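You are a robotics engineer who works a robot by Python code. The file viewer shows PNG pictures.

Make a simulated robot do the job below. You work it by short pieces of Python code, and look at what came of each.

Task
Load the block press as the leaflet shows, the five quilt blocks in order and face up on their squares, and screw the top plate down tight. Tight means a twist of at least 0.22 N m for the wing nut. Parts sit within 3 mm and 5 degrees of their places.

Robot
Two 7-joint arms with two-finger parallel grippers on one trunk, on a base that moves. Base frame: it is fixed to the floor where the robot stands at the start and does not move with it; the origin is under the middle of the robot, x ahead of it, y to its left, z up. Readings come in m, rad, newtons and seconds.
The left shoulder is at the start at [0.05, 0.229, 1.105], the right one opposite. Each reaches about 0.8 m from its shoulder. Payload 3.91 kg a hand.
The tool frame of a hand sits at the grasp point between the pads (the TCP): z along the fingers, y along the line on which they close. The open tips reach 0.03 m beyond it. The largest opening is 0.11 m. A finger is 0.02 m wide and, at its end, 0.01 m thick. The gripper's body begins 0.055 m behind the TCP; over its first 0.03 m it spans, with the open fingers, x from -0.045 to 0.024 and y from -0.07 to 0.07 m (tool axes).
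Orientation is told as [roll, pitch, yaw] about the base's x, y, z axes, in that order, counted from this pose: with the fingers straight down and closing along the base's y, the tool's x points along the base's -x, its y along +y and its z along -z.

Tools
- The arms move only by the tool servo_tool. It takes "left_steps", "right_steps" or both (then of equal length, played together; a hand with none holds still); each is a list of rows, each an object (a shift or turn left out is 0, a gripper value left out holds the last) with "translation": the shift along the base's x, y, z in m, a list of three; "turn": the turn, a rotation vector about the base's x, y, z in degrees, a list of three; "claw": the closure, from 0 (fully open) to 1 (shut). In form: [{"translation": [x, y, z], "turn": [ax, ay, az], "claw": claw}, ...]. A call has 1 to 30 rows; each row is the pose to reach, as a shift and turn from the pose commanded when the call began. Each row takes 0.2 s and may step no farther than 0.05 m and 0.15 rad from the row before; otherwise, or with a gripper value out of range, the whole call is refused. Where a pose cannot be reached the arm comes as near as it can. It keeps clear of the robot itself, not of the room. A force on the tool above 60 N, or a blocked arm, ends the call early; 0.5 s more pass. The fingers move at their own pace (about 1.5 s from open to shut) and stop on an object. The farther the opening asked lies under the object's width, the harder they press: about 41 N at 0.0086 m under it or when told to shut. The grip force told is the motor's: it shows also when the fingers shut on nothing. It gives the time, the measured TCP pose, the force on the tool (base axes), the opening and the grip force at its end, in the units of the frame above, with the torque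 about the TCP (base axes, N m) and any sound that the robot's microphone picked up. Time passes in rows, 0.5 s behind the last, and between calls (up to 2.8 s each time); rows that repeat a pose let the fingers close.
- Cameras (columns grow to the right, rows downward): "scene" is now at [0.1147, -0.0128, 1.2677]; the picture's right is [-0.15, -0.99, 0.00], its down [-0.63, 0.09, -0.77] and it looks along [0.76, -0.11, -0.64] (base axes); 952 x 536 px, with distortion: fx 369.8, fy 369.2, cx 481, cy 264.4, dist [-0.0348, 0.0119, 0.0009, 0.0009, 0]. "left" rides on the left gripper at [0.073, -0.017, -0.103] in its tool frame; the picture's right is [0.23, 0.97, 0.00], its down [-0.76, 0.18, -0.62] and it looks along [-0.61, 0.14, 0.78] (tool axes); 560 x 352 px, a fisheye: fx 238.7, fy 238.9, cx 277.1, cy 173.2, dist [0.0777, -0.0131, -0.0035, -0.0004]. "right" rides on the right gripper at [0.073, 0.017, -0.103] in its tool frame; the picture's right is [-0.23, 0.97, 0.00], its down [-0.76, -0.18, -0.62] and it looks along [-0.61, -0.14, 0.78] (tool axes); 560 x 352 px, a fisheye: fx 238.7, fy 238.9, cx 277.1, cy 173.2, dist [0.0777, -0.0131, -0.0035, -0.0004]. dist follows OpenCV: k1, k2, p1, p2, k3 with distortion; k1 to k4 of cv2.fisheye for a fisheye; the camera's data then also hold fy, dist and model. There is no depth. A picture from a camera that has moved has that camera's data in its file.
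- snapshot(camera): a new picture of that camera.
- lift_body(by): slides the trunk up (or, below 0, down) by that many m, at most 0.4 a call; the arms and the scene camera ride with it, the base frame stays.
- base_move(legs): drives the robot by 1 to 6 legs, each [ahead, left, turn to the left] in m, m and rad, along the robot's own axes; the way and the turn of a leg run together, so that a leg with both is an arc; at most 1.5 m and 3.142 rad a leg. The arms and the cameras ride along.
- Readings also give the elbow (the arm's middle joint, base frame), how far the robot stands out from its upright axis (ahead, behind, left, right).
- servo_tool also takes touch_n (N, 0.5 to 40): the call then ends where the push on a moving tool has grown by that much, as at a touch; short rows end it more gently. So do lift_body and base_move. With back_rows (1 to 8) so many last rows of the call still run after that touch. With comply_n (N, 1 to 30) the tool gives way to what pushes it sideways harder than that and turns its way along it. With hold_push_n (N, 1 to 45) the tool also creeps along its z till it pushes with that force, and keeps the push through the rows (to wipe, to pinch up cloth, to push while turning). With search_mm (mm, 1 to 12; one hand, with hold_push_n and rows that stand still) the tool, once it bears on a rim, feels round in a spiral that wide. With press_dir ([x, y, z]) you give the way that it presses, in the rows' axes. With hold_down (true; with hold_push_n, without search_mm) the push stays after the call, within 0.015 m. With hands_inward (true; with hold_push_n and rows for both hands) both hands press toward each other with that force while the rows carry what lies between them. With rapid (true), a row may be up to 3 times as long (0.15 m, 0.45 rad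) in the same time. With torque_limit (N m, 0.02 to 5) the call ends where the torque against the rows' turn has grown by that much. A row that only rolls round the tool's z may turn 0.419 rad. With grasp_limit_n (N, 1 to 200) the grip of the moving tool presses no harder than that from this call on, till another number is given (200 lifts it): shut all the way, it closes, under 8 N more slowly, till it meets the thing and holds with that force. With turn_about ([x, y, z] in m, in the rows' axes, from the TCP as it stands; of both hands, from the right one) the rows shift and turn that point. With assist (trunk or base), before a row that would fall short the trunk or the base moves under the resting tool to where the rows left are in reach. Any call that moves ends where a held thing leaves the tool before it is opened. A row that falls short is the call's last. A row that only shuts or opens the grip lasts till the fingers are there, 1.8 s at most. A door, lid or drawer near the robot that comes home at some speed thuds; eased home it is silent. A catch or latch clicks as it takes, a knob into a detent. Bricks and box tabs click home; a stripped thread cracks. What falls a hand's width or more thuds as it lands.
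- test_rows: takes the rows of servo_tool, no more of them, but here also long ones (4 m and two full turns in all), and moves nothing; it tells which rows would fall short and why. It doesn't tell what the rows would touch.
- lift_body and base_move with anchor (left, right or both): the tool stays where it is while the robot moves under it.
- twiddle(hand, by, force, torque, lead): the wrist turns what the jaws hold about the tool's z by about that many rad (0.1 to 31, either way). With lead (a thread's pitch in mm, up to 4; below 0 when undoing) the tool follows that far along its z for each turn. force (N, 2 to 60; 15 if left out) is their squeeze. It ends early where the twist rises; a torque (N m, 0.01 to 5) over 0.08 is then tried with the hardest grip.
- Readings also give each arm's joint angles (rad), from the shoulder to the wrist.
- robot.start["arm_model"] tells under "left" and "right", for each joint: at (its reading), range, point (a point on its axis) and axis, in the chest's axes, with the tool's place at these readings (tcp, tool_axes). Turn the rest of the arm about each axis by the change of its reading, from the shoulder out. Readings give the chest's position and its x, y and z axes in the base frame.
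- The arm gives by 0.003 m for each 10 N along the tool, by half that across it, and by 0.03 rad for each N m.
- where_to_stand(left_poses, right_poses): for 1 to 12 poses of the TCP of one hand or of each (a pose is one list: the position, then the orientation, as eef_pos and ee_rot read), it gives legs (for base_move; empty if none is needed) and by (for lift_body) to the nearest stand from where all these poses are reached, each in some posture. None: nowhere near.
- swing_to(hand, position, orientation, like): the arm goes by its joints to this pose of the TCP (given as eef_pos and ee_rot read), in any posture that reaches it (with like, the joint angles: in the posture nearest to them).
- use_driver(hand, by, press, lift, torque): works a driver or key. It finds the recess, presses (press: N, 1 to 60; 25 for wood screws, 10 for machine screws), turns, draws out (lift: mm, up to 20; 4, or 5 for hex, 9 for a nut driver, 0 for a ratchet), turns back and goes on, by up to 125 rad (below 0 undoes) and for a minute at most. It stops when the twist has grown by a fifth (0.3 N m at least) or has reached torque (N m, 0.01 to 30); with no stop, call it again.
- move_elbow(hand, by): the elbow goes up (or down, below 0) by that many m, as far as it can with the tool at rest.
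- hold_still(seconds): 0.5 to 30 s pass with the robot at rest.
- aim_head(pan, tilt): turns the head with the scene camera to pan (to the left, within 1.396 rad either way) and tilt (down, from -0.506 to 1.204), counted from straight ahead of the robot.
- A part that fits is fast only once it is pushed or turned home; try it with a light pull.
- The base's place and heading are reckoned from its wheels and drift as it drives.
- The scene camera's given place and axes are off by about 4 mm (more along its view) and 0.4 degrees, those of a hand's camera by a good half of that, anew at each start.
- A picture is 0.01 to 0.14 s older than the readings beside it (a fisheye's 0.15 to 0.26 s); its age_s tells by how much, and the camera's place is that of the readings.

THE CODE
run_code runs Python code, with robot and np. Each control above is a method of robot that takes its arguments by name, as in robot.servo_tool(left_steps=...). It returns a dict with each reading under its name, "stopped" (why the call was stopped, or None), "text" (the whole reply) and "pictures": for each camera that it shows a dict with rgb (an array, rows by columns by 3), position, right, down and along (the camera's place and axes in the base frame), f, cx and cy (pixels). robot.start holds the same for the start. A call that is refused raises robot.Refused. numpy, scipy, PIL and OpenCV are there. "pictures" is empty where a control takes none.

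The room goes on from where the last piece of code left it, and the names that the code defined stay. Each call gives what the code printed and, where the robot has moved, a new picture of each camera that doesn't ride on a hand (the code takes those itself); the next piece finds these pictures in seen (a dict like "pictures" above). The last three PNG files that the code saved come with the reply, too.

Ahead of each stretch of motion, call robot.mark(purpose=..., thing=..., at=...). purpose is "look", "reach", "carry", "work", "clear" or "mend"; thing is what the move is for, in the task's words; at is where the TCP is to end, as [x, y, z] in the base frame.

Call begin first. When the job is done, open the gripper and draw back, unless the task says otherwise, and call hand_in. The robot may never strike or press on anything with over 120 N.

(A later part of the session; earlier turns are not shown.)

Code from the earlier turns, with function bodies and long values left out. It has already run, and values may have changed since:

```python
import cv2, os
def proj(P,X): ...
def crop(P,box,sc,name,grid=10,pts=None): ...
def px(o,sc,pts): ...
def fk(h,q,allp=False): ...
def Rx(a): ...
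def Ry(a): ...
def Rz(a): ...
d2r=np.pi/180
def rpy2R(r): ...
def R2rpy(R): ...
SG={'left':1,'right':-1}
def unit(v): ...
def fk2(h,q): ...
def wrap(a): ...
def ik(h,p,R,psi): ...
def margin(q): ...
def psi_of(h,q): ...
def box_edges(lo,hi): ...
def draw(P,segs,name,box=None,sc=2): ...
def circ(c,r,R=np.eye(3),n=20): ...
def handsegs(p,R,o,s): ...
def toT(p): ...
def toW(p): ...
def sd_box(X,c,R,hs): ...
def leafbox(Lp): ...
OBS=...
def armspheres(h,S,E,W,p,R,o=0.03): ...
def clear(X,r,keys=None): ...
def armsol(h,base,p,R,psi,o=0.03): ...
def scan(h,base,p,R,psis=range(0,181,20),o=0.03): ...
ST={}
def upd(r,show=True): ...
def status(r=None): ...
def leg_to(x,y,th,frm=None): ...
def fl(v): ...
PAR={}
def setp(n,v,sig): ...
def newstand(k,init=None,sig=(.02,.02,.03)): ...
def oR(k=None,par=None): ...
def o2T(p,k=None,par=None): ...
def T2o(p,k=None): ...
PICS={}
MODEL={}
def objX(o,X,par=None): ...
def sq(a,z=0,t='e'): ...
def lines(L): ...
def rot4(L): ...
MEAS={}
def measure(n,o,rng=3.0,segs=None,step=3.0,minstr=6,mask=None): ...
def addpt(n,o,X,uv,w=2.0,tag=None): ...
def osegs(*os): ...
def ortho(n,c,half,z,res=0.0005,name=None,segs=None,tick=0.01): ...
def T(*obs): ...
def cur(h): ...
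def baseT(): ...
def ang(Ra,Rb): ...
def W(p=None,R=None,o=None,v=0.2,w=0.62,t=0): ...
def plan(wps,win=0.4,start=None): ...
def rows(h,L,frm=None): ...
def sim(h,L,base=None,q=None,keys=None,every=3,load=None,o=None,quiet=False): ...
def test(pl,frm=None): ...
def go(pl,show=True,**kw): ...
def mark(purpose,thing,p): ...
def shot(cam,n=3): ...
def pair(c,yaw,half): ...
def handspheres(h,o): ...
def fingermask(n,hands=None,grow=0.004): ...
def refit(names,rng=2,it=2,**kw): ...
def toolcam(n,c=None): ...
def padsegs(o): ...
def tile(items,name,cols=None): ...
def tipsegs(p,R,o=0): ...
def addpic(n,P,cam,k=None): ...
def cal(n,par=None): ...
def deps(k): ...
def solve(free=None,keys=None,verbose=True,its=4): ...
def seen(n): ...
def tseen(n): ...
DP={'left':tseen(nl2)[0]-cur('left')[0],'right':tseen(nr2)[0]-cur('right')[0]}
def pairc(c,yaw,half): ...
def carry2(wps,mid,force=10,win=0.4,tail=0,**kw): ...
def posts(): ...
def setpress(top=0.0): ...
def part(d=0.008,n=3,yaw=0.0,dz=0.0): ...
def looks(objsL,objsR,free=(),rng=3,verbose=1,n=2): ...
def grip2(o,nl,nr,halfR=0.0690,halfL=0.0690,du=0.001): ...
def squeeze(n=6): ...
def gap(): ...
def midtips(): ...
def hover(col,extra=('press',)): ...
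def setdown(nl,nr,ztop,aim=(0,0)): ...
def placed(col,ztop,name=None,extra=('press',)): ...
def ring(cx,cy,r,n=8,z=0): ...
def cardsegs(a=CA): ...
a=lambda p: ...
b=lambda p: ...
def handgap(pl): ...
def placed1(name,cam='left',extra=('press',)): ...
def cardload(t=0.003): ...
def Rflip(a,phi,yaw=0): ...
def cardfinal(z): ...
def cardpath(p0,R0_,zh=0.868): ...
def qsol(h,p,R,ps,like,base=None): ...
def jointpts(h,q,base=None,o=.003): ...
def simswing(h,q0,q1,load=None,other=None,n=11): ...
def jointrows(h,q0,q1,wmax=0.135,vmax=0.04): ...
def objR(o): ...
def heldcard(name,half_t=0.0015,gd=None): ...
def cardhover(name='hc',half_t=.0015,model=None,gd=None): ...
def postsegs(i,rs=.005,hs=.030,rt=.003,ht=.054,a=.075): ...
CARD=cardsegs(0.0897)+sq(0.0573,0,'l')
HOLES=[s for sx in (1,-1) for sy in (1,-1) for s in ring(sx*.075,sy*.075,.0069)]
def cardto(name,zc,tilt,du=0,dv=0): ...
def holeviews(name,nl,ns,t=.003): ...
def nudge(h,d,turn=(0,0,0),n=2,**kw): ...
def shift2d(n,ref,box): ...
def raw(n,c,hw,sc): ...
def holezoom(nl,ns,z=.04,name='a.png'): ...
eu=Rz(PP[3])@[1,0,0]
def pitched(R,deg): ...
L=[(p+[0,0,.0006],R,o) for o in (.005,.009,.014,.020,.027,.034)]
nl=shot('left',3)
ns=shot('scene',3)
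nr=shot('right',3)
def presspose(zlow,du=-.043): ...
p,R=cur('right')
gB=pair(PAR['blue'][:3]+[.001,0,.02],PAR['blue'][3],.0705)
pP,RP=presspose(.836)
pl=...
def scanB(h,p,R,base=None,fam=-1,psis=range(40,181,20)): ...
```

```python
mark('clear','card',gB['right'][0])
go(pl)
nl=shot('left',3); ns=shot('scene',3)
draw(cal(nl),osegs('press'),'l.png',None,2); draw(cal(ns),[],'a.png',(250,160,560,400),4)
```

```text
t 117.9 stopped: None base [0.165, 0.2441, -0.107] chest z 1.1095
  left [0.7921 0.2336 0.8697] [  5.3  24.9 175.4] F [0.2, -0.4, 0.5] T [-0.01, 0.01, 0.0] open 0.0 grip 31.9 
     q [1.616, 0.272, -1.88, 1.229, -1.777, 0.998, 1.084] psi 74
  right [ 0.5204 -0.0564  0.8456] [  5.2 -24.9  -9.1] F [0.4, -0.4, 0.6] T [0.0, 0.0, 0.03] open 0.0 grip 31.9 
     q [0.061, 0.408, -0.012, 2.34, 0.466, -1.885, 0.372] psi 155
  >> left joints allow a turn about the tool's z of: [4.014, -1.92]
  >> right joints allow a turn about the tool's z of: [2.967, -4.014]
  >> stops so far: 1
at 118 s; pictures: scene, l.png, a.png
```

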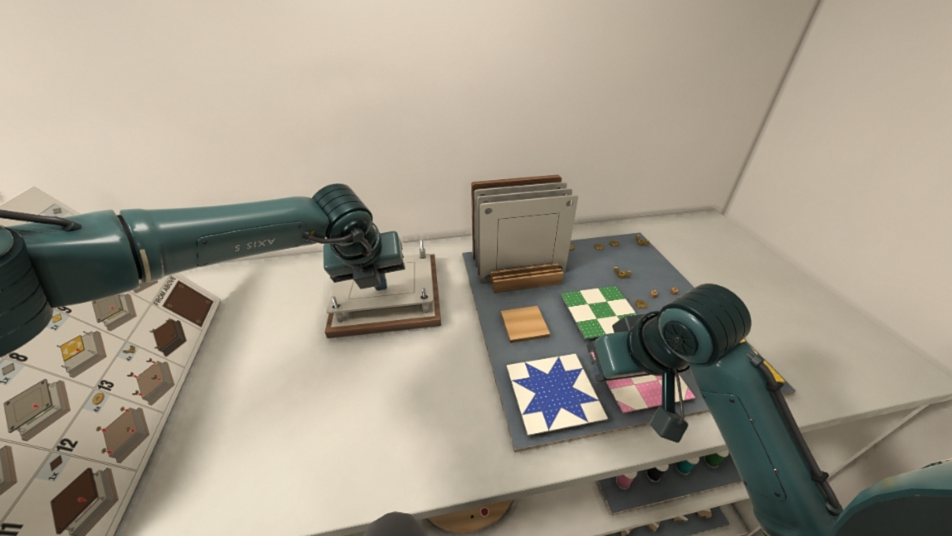

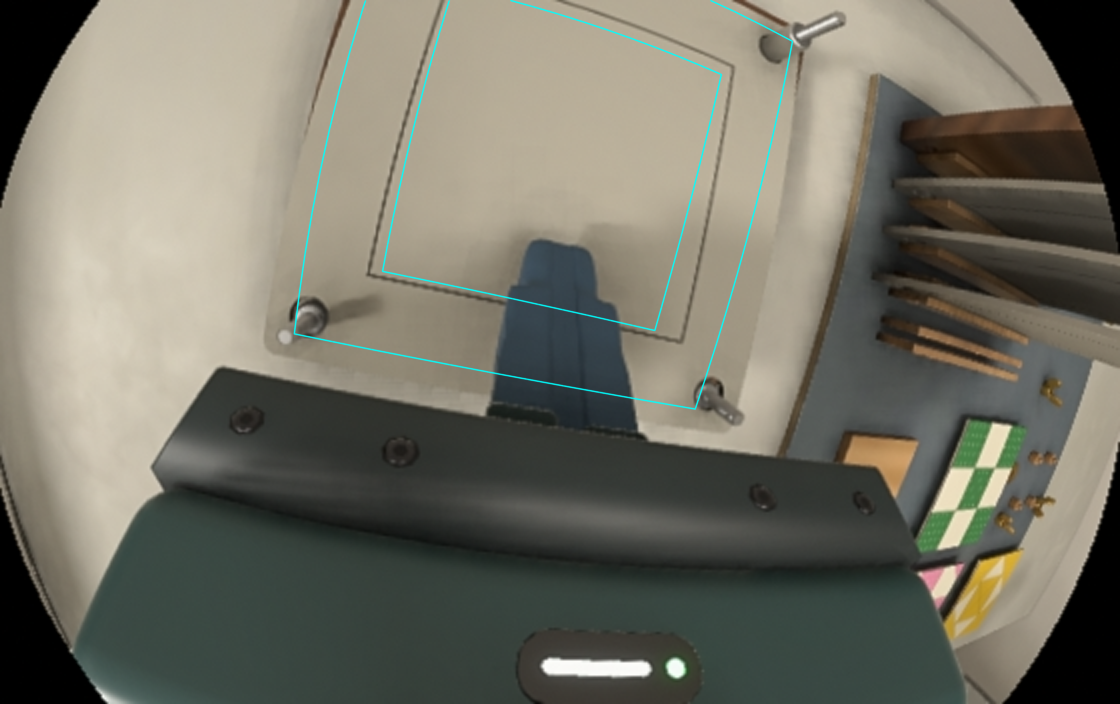

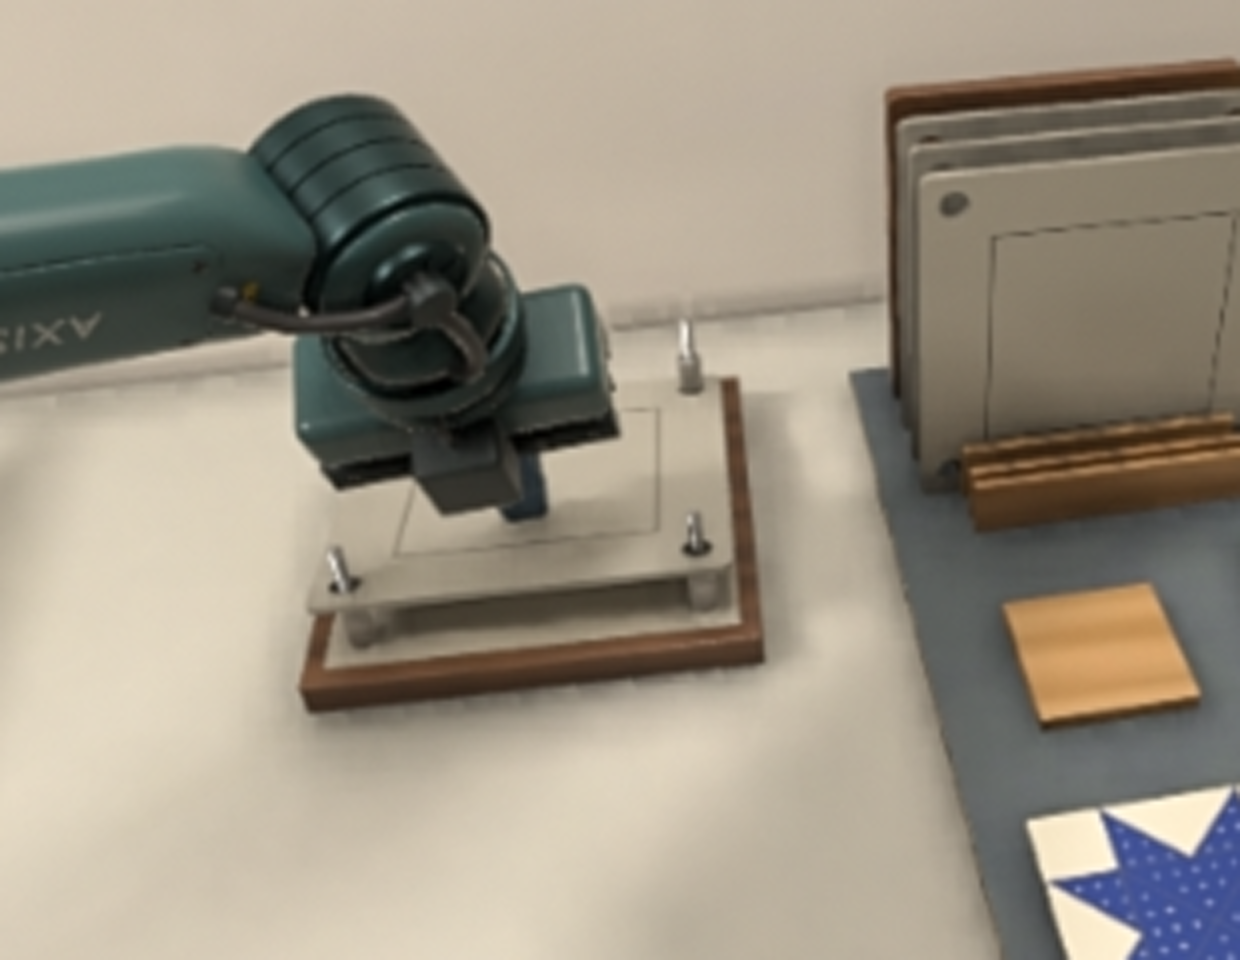

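```python
p,R=cur('left'); pE,_=presspose(.8025)
mark('work','card',pE)
L=[(p+[0,0,(pE[2]-p[2])*f],R,None) for f in np.linspace(0,1,9)[1:]]
r=go({'left':L},touch_n=10); print(cur('left')[0],pE)
nl=shot('left',3); ns=shot('scene',3)
draw(cal(nl),osegs('press'),'l.png',None,2); draw(cal(ns),[],'a.png',(250,160,560,400),4)
```

```text
t 120.0 stopped: None base [0.1649, 0.2441, -0.107] chest z 1.1085
  left [0.7918 0.2342 0.839 ] [  5.3  25.1 175.5] F [-2.7, 1.0, 8.8] T [0.06, 0.06, -0.04] open 0.0 grip 31.9 
     q [1.581, 0.251, -1.941, 1.201, -1.792, 0.927, 1.108] psi 72
  right [ 0.5205 -0.0554  0.8457] [  5.2 -25.   -9.1] F [-0.2, 0.7, -0.3] T [0.0, 0.0, 0.0] open 0.0 grip 31.9 
     q [0.061, 0.414, -0.016, 2.34, 0.469, -1.88, 0.377] psi 155
  >> left joints allow a turn about the tool's z of: [4.014, -1.92]
  >> stops so far: 1
[0.7594 0.3269 0.839 ] [0.7586 0.3271 0.8346]
at 120 s; pictures: scene, l.png, a.png
```

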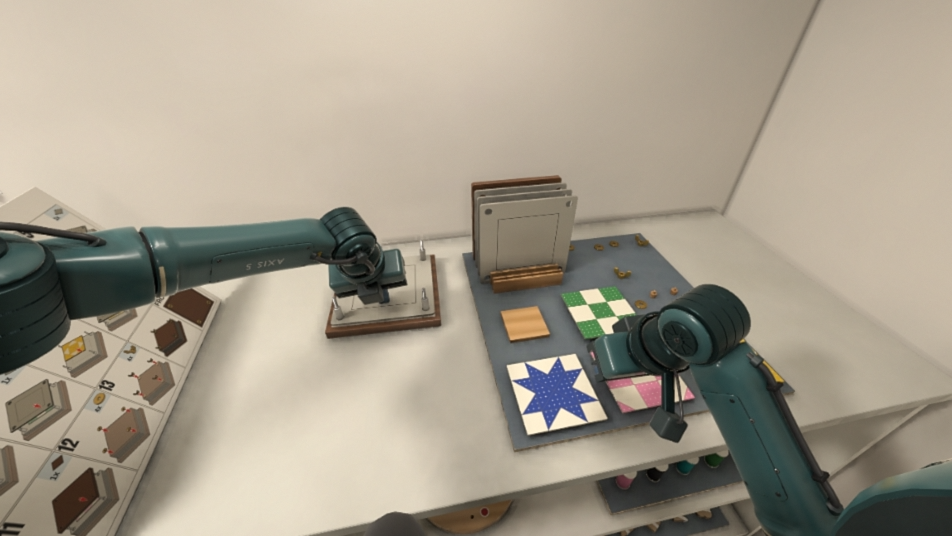

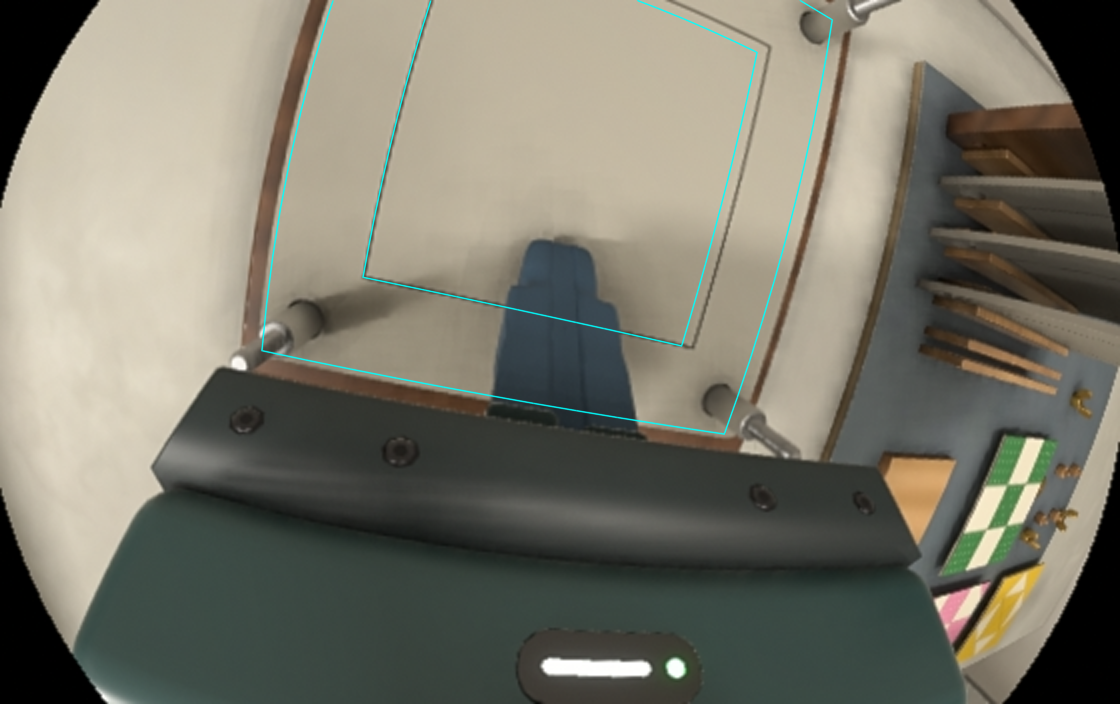

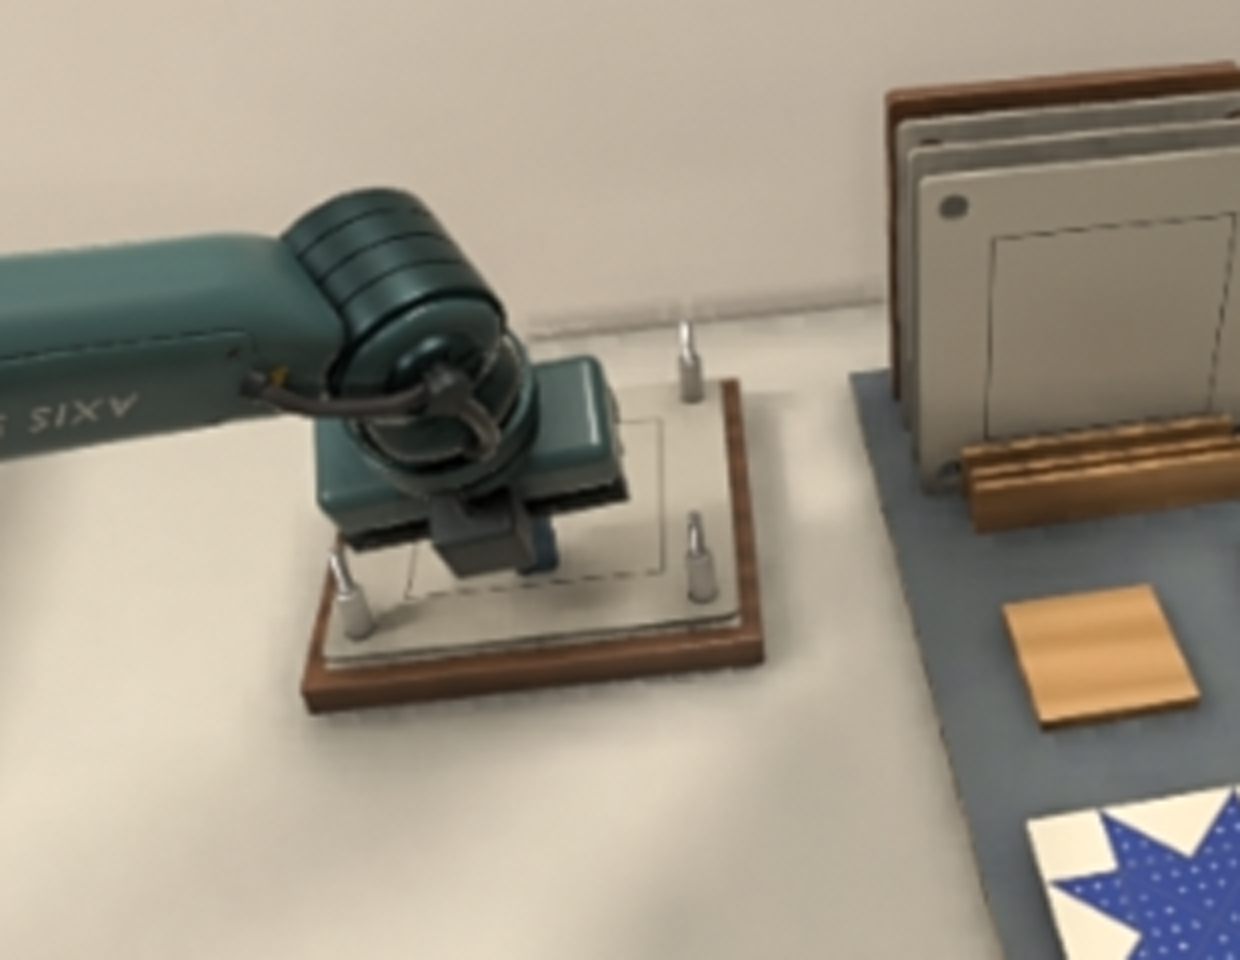

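```python
print(MODEL['press']); print(CARD)
def cardin(name,ztop,names,verbose=True):
    PP=PAR['press']; setp(name,[PP[0],PP[1],ztop,PP[3],1,0,0],[.001,.001,.005,.005,.0003,.05,.05]); MODEL[name]=CARD+HOLES
    for n in names:
        fingermask(n)
    for it in range(3):
        for n in names:
            measure(n,name,3 if it==0 else 1.5,minstr=3,mask=PICS[n]['mask'],segs=[s for s in CARD if s[2]!='e']+HOLES)
        solve([name]+['e_'+n for n in names],verbose=verbose and it==2)
ns=shot('scene',4); nl=shot('left',4)
crop(PICS[ns],(315,230,455,345),9,'a.png',grid=0)
crop(PICS[nl],(100,0,460,240),4,'l.png')
print(tseen.__doc__,DP)
```

```text
[((0.058, 0.058, 0), (0.058, -0.058, 0), 'l'), ((0.058, -0.058, 0), (-0.058, -0.058, 0), 'l'), ((-0.058, -0.058, 0), (-0.058, 0.058, 0), 'l'), ((-0.058, 0.058, 0), (0.058, 0.058, 0), 'l'), ((0.09, 0.09, 0), (0.09, -0.09, 0), 'e'), ((0.09, -0.09, 0), (-0.09, -0.09, 0), 'e'), ((-0.09, -0.09, 0), (-0.09, 0.09, 0), 'e'), ((-0.09, 0.09, 0), (0.09, 0.09, 0), 'e')]
[((0.0897, 0.0817, 0), (0.0897, -0.0817, 0), 'e'), ((0.0817, -0.0897, 0), (-0.0817, -0.0897, 0), 'e'), ((-0.0897, -0.0817, 0), (-0.0897, 0.0817, 0), 'e'), ((-0.0817, 0.0897, 0), (0.0817, 0.0897, 0), 'e'), ((0.0573, 0.0573, 0), (0.0573, -0.0573, 0), 'l'), ((0.0573, -0.0573, 0), (-0.0573, -0.0573, 0), 'l'), ((-0.0573, -0.0573, 0), (-0.0573, 0.0573, 0), 'l'), ((-0.0573, 0.0573, 0), (0.0573, 0.0573, 0), 'l')]
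None {'left': array([0.0009, 0.003 , 0.0018]), 'right': array([-0.002 , -0.0014,  0.0028])}
at 120 s; pictures: a.png, l.png
```

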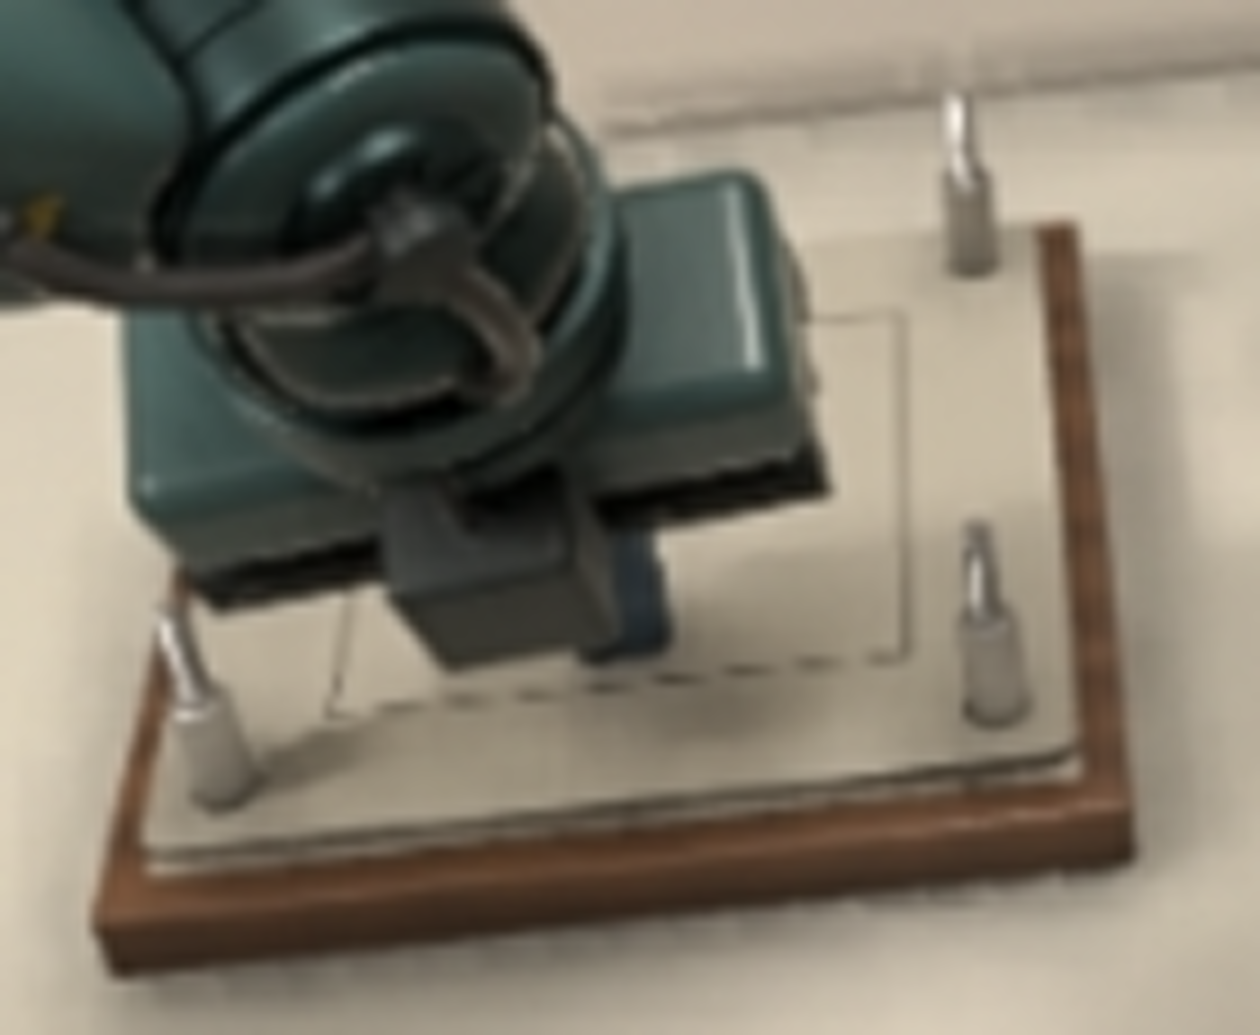

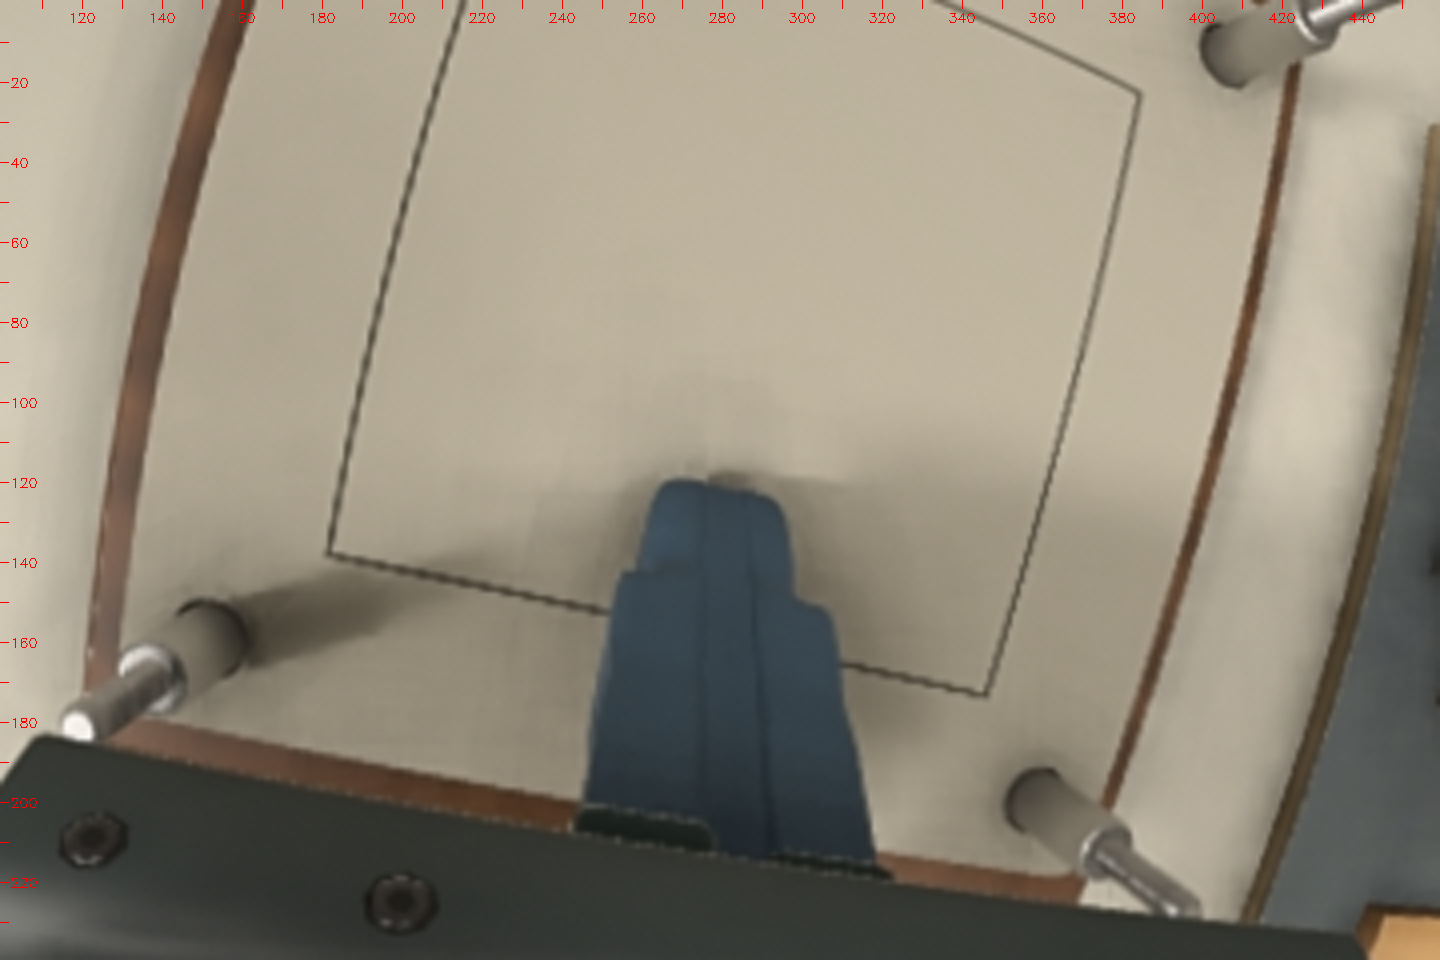

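```python
print([ (k,len(v)) for k,v in MEAS.items() if k[1]=='press'])
# wooden rim model, from earlier pictures with the empty press
PP=PAR['press']; setp('rim',[PP[0],PP[1],PP[2]-.003,PP[3],1],[.001,.001,.003,.005,.03]); MODEL['rim']=sq(.099)
old=[k[0] for k in MEAS if k[1]=='press' and len(k)==2 and len(MEAS[k])>30]
print(old)
tile([(cal(n),osegs('rim'),(0,0,560,352),1) for n in old if n[0] in 'LR'][:6],'a.png',3)
```

```text
[(('S13', 'press'), 79), (('L2', 'press'), 69), (('S12', 'press'), 73), (('S16', 'press'), 78), (('L17', 'press'), 1), (('L19', 'press'), 5), (('R26', 'press'), 42), (('L25', 'press'), 42), (('L28', 'press'), 27), (('L30', 'press'), 25), (('L34', 'press'), 3), (('L36', 'press'), 7), (('L38', 'press'), 25), (('R39', 'press'), 15), (('L40', 'press'), 22), (('R41', 'press'), 26), (('L44', 'press'), 23), (('R45', 'press'), 15), (('L47', 'press'), 34), (('L49', 'press'), 19), (('L50', 'press'), 19), (('L52', 'press'), 74), (('L54', 'press'), 8), (('S55', 'press'), 12), (('L57', 'press'), 7), (('S58', 'press'), 9), (('L60', 'press'), 7), (('S61', 'press'), 9)]
['S13', 'L2', 'S12', 'S16', 'R26', 'L25', 'L47', 'L52']
Traceback (most recent call last):
  File "code85", line 6, in <module>
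    tile([(cal(n),osegs('rim'),(0,0,560,352),1) for n in old if n[0] in 'LR'][:6],'a.png',3)
    ~~~~^^^^^^^^^^^^^^^^^^^^^^^^^^^^^^^^^^^^^^^^^^^^^^^^^^^^^^^^^^^^^^^^^^^^^^^^^^^^^^^^^^^^
  File "code26", line 19, in tile
    cols=cols or len(ims); Image.fromarray(np.vstack([np.hstack(ims[i:i+cols]) for i in range(0,len(ims),cols)])).save(name)
                                           ~~~~~~~~~^^^^^^^^^^^^^^^^^^^^^^^^^^^^^^^^^^^^^^^^^^^^^^^^^^^^^^^^^^^^
ValueError: all the input array dimensions except for the concatenation axis must match exactly, but along dimension 1, the array at index 0 has size 1680 and the array at index 1 has size 1120
at 120 s; pictures: none, as the robot has not moved
```

```python
hand=['L2','R26','L25','L47','L52','L38','R39','L40','R41','L44','R45']
for it in range(3):
    for n in hand: measure(n,'rim',3 if it==0 else 1.5,mask=PICS[n].get('mask'),minstr=8)
    solve(['rim'],verbose=it==2)
tile([(cal(n),osegs('rim'),(0,0,560,352),1) for n in ['L2','R26','L25','L47','L52','L44']],'a.png',3)
```

```text
rim [ 0.8141  0.3231  0.7966 -0.0418  1.0056] +- [0.0001 0.     0.0001 0.0007]
{}
at 120 s; pictures: a.png
```

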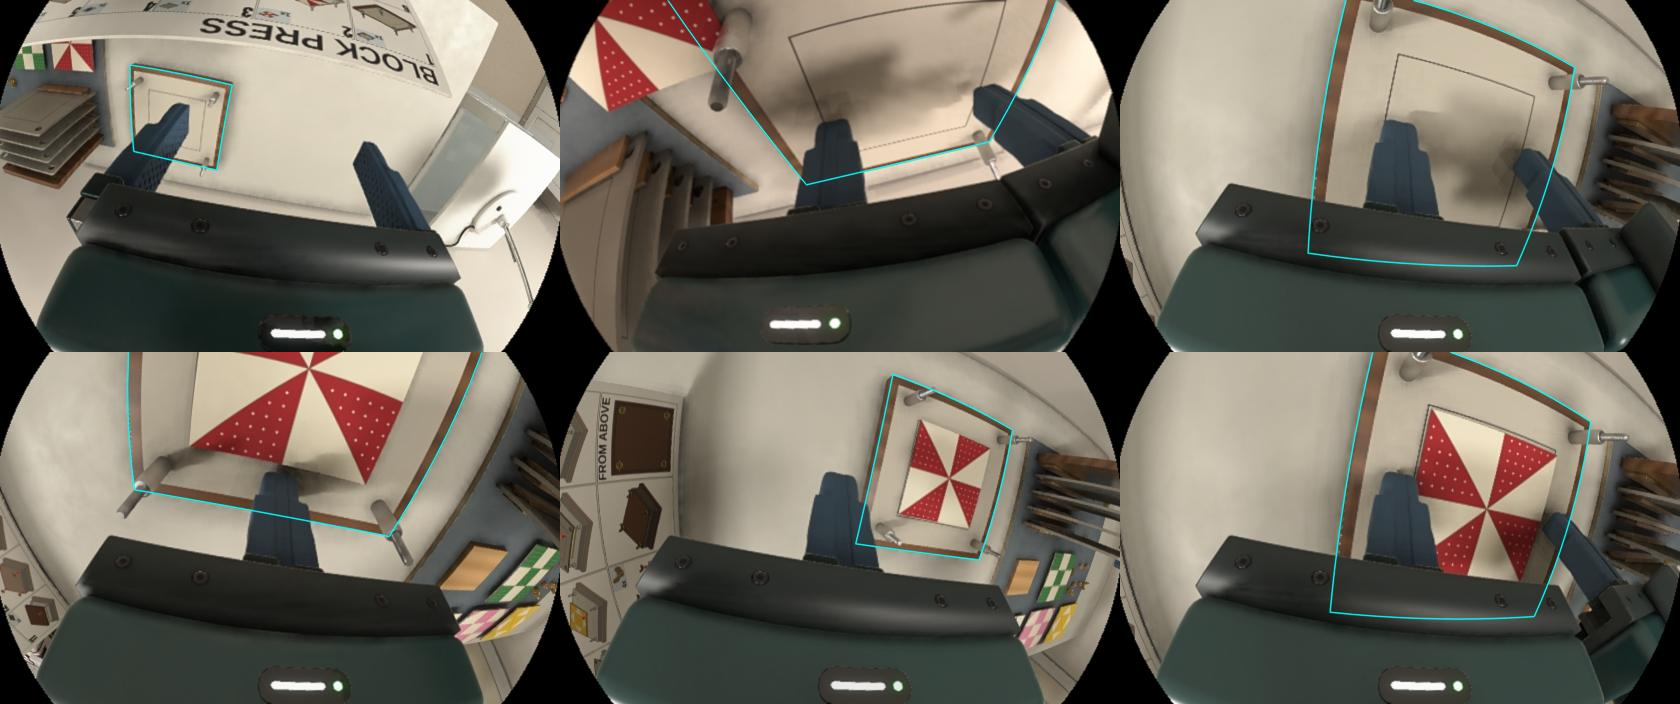

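```python
def cardmask(n,name,a=.092):
    k=PICS[n]['mask'].copy(); cv2.fillConvexPoly(k,cv2.convexHull(proj(cal(n),objX(name,np.vstack([np.linspace(p,q,8) for p,q,t in sq(a)]))).astype(np.int32)),1); return k
def cardin(name,ztop,names,verbose=True):
    PP=PAR['press']; setp(name,[PP[0],PP[1],ztop,PP[3],1,0,0],[.0005,.0005,.005,.004,.0003,.05,.05]); MODEL[name]=CARD
    for n in names: fingermask(n)
    for it in range(4):
        for n in names:
            measure(n,name,3 if it==0 else 1.5,minstr=3,mask=PICS[n]['mask'],segs=[s for s in CARD if s[2]!='e' or n[0]!='S'])
            measure(n,'rim',2.5 if it==0 else 1.5,minstr=8,mask=cardmask(n,name,.091),segs=MODEL['rim'] if n[0]!='S' else [MODEL['rim'][1],MODEL['rim'][3]])
        solve([name]+['e_'+n for n in names],verbose=verbose and it==3)
    print(name,'top z %.4f'%PAR[name][2],'tilt deg',np.degrees(PAR[name][5:7]).round(2))
cardin('c1',.8037,[nl,ns])
print('tips seen',tseen(nl)[0],'read',cur('left')[0])
draw(cal(nl),osegs('c1','rim'),'l.png',(100,0,460,240),4); draw(cal(ns),osegs('c1','rim'),'a.png',(315,230,455,345),9)
```

```text
c1 [ 0.8144  0.3233  0.8049 -0.0401  1.     -0.0036  0.0021] +- [0.0005 0.0002 0.0002 0.0021]
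e_L77 [-0.0007  0.0014 -0.0005  0.0015 -0.0012  0.0005] +- [0.0006 0.0006 0.0002 0.0028]
e_S76 [-0.      0.0001 -0.      0.0003  0.0002 -0.    ] +- [0.0006 0.0006 0.0006 0.0012]
{}
c1 top z 0.8049 tilt deg [-0.2   0.12]
tips seen [0.7593 0.3274 0.8383] read [0.7594 0.3269 0.839 ]
at 120 s; pictures: l.png, a.png
```

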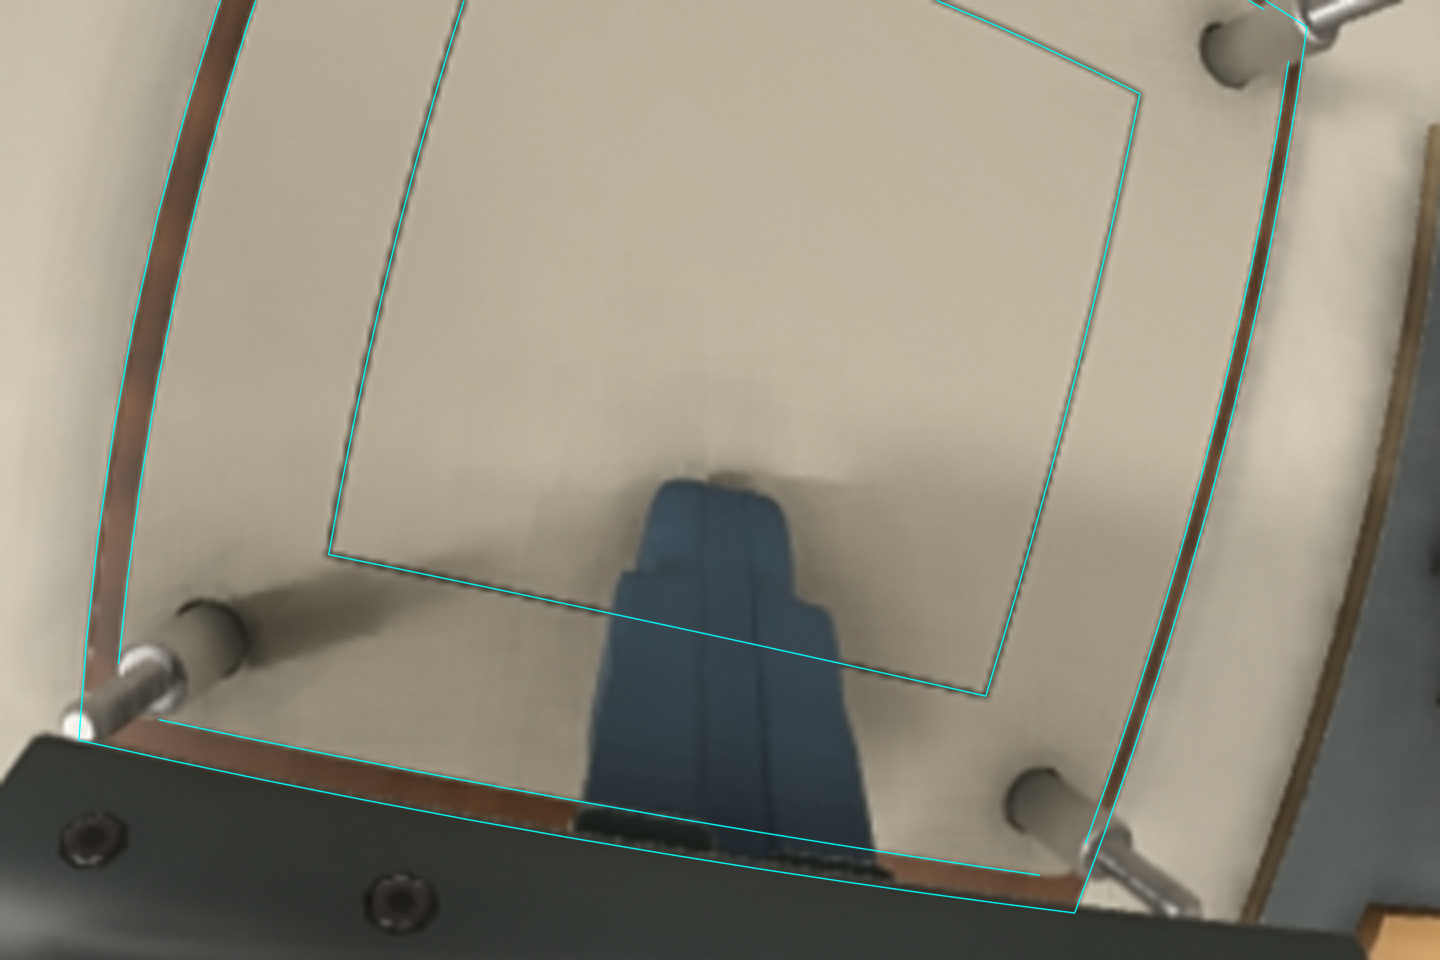

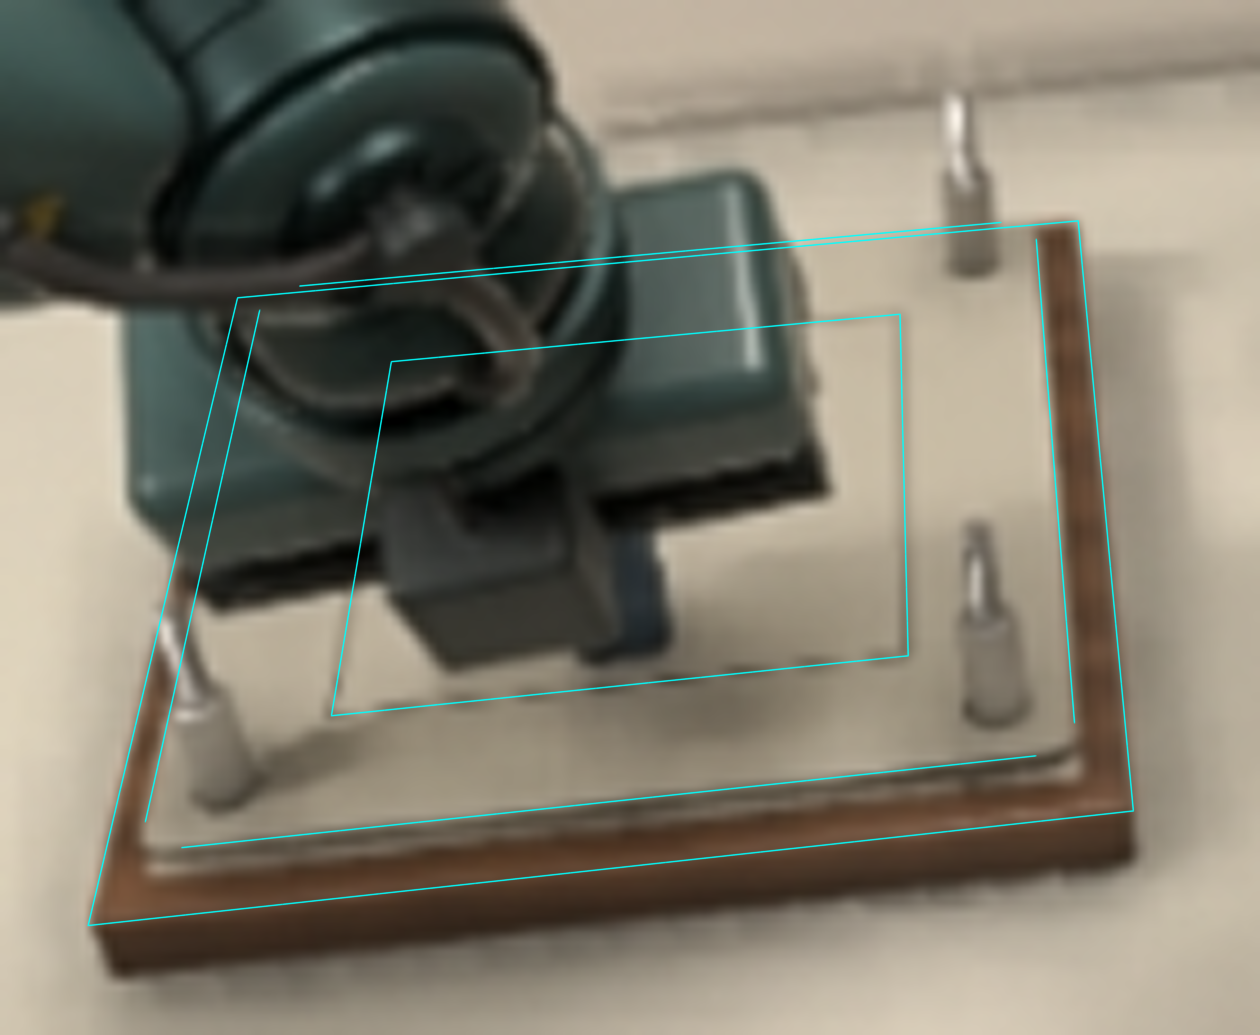

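```python
p,R=cur('left')
pl=plan({'left':[W(p+[-.012,0,.024],v=.1),W([0.68,0.295,0.878],v=.2),W(gB['left'][0]+[0.01,0.01,.016],gB['left'][1],v=.2),W(*gB['left'],v=.08),W(t=.3)]})
sim('left',pl['left'],quiet=True)
mark('reach','blue block',gB['left'][0]); go(pl)
nl,nr=looks(['blue','pink','green'],['blue','pink','green'],verbose=1)
```

```text
left 14 rows; margin 0.30 dmax 0.525 {'leaf': (0.16, 2), 'rack': (0.151, 0), 'wall': (0.189, 0), 'rwall': (0.692, 13), 'table': (0.026, 0), 'press': (0.014, 0), 'post0': (0.038, 3), 'post1': (0.037, 0), 'post2': (0.123, 0), 'post3': (0.123, 0)}
t 122.9 stopped: None base [0.165, 0.2441, -0.107] chest z 1.1113
  left [0.5368 0.0899 0.8392] [  6.   24.9 175.8] F [-0.5, -0.1, 0.3] T [0.03, 0.0, -0.01] open 0.0 grip 31.9 
     q [1.602, -0.091, -1.916, 1.737, -2.065, 1.278, 1.988] psi 75
  right [ 0.5206 -0.0547  0.8454] [  5.2 -24.9  -9. ] F [0.0, 0.3, 0.6] T [0.0, 0.02, -0.02] open 0.0 grip 32.2 
     q [0.056, 0.414, -0.016, 2.337, 0.466, -1.871, 0.375] psi 155
  >> left joints allow a turn about the tool's z of: [5.061, -1.571]
  >> stops so far: 1
e_L78 [ 0.0012 -0.0003  0.0001  0.0007  0.0008 -0.001 ] +- [0.0002 0.0002 0.0003 0.0012]
e_R79 [-0.0006  0.0002 -0.0005  0.0001  0.0008 -0.0008] +- [0.0001 0.0002 0.0002 0.0008]
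{}
left seen [0.525  0.1546 0.84  ] read [0.5236 0.153  0.8392]
right seen [0.5244 0.007  0.8449] read [0.5249 0.0075 0.8454]
at 123 s; pictures: scene, l.png, r.png
```

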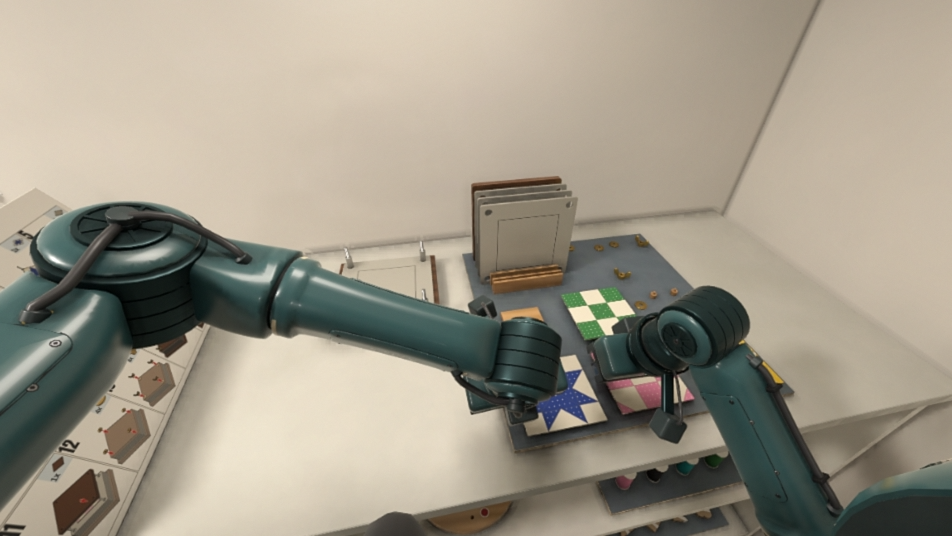

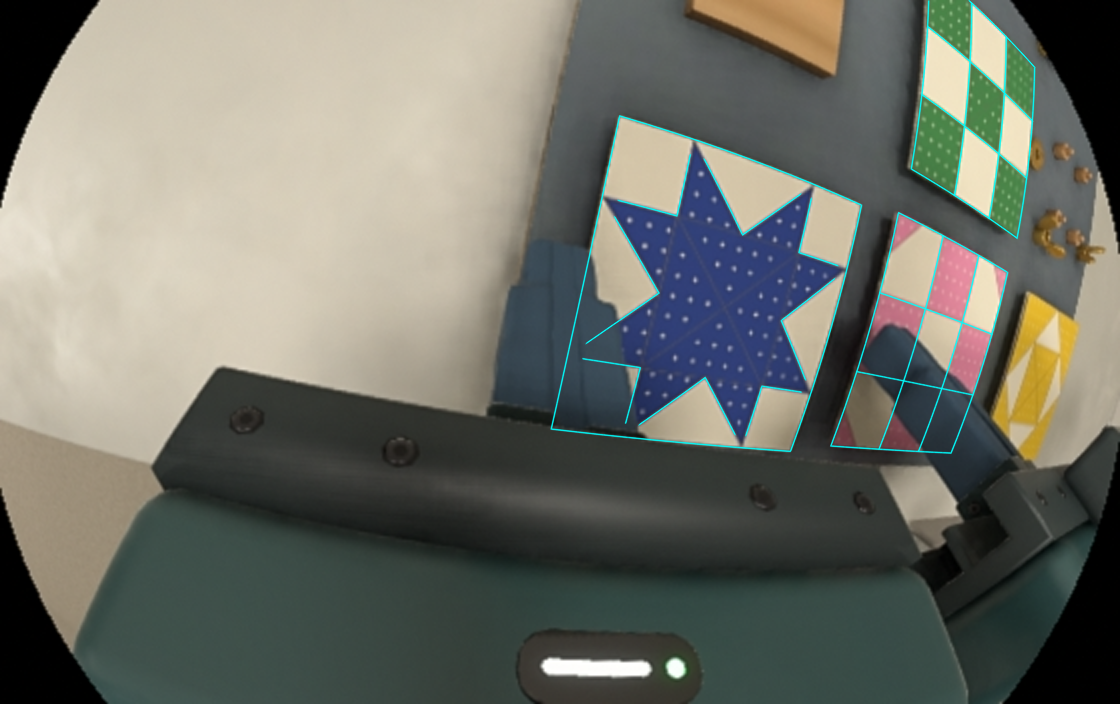

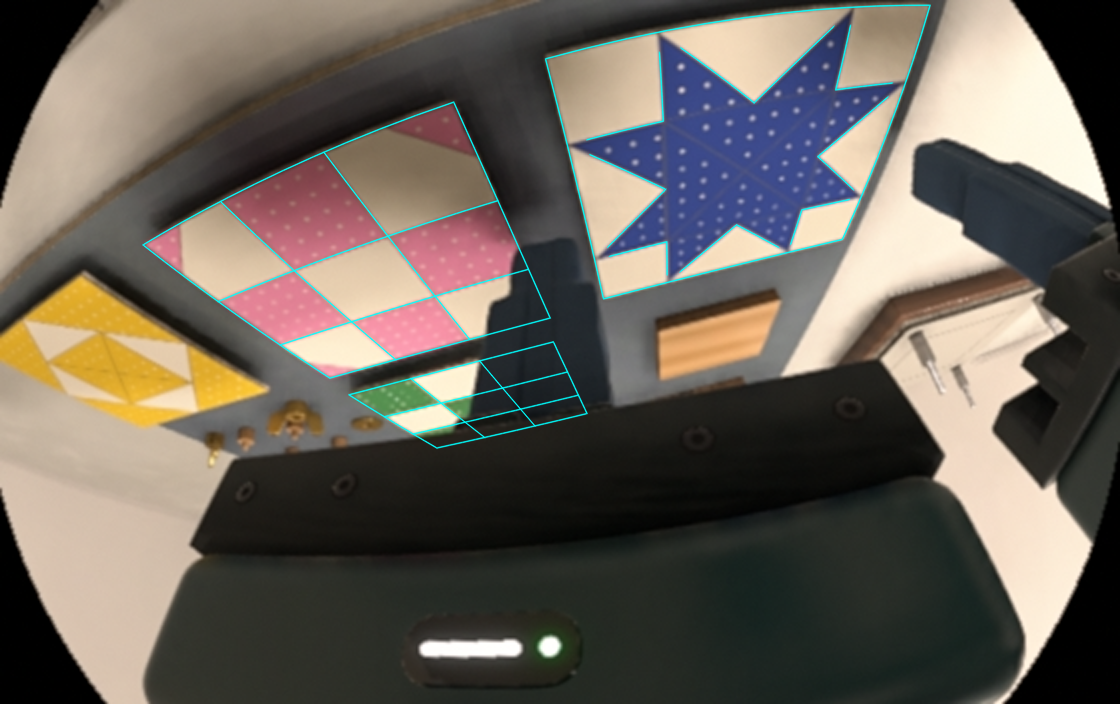

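```python
mark('reach','blue block',pair(PAR['blue'][:3]+[.001,0,-.0038],0,.0694)['right'][0])
grip2('blue',nl,nr,halfR=.0693,halfL=.0692)
print(ST['stopped'])
if not ST['stopped'] and max(abs(ST[h+'_wrist_force'][2]) for h in SG)<4:
    squeeze()
    nl,nr=looks(['blue','pink','green'],['blue','pink','green'],free=['blue'],verbose=1)
```

```text
gripped at [array([0.0016, 0.001 , 0.0002]), array([-0.0001,  0.0006,  0.0009])] [[0.1, -0.5, -0.5], [0.3, 0.5, 0.1]]
None
squeeze [[1.1, 13.6, 2.0], [-2.2, -14.0, 0.1]] 0.1334
blue [ 0.5364  0.0808  0.7976 -0.0027  1.0018] +- [0.     0.     0.0001 0.0006]
e_L80 [-0.0004  0.0016  0.0009 -0.0023 -0.0007  0.0008] +- [0.0002 0.0002 0.0003 0.0011]
e_R81 [ 0.0001  0.0004  0.0001 -0.      0.0009  0.0031] +- [0.0001 0.0002 0.0002 0.0008]
{}
left seen [0.5249 0.1484 0.82  ] read [0.5245 0.1475 0.8205]
right seen [0.524  0.0138 0.8215] read [0.5256 0.014  0.8212]
at 126 s; pictures: scene, l.png, r.png
```

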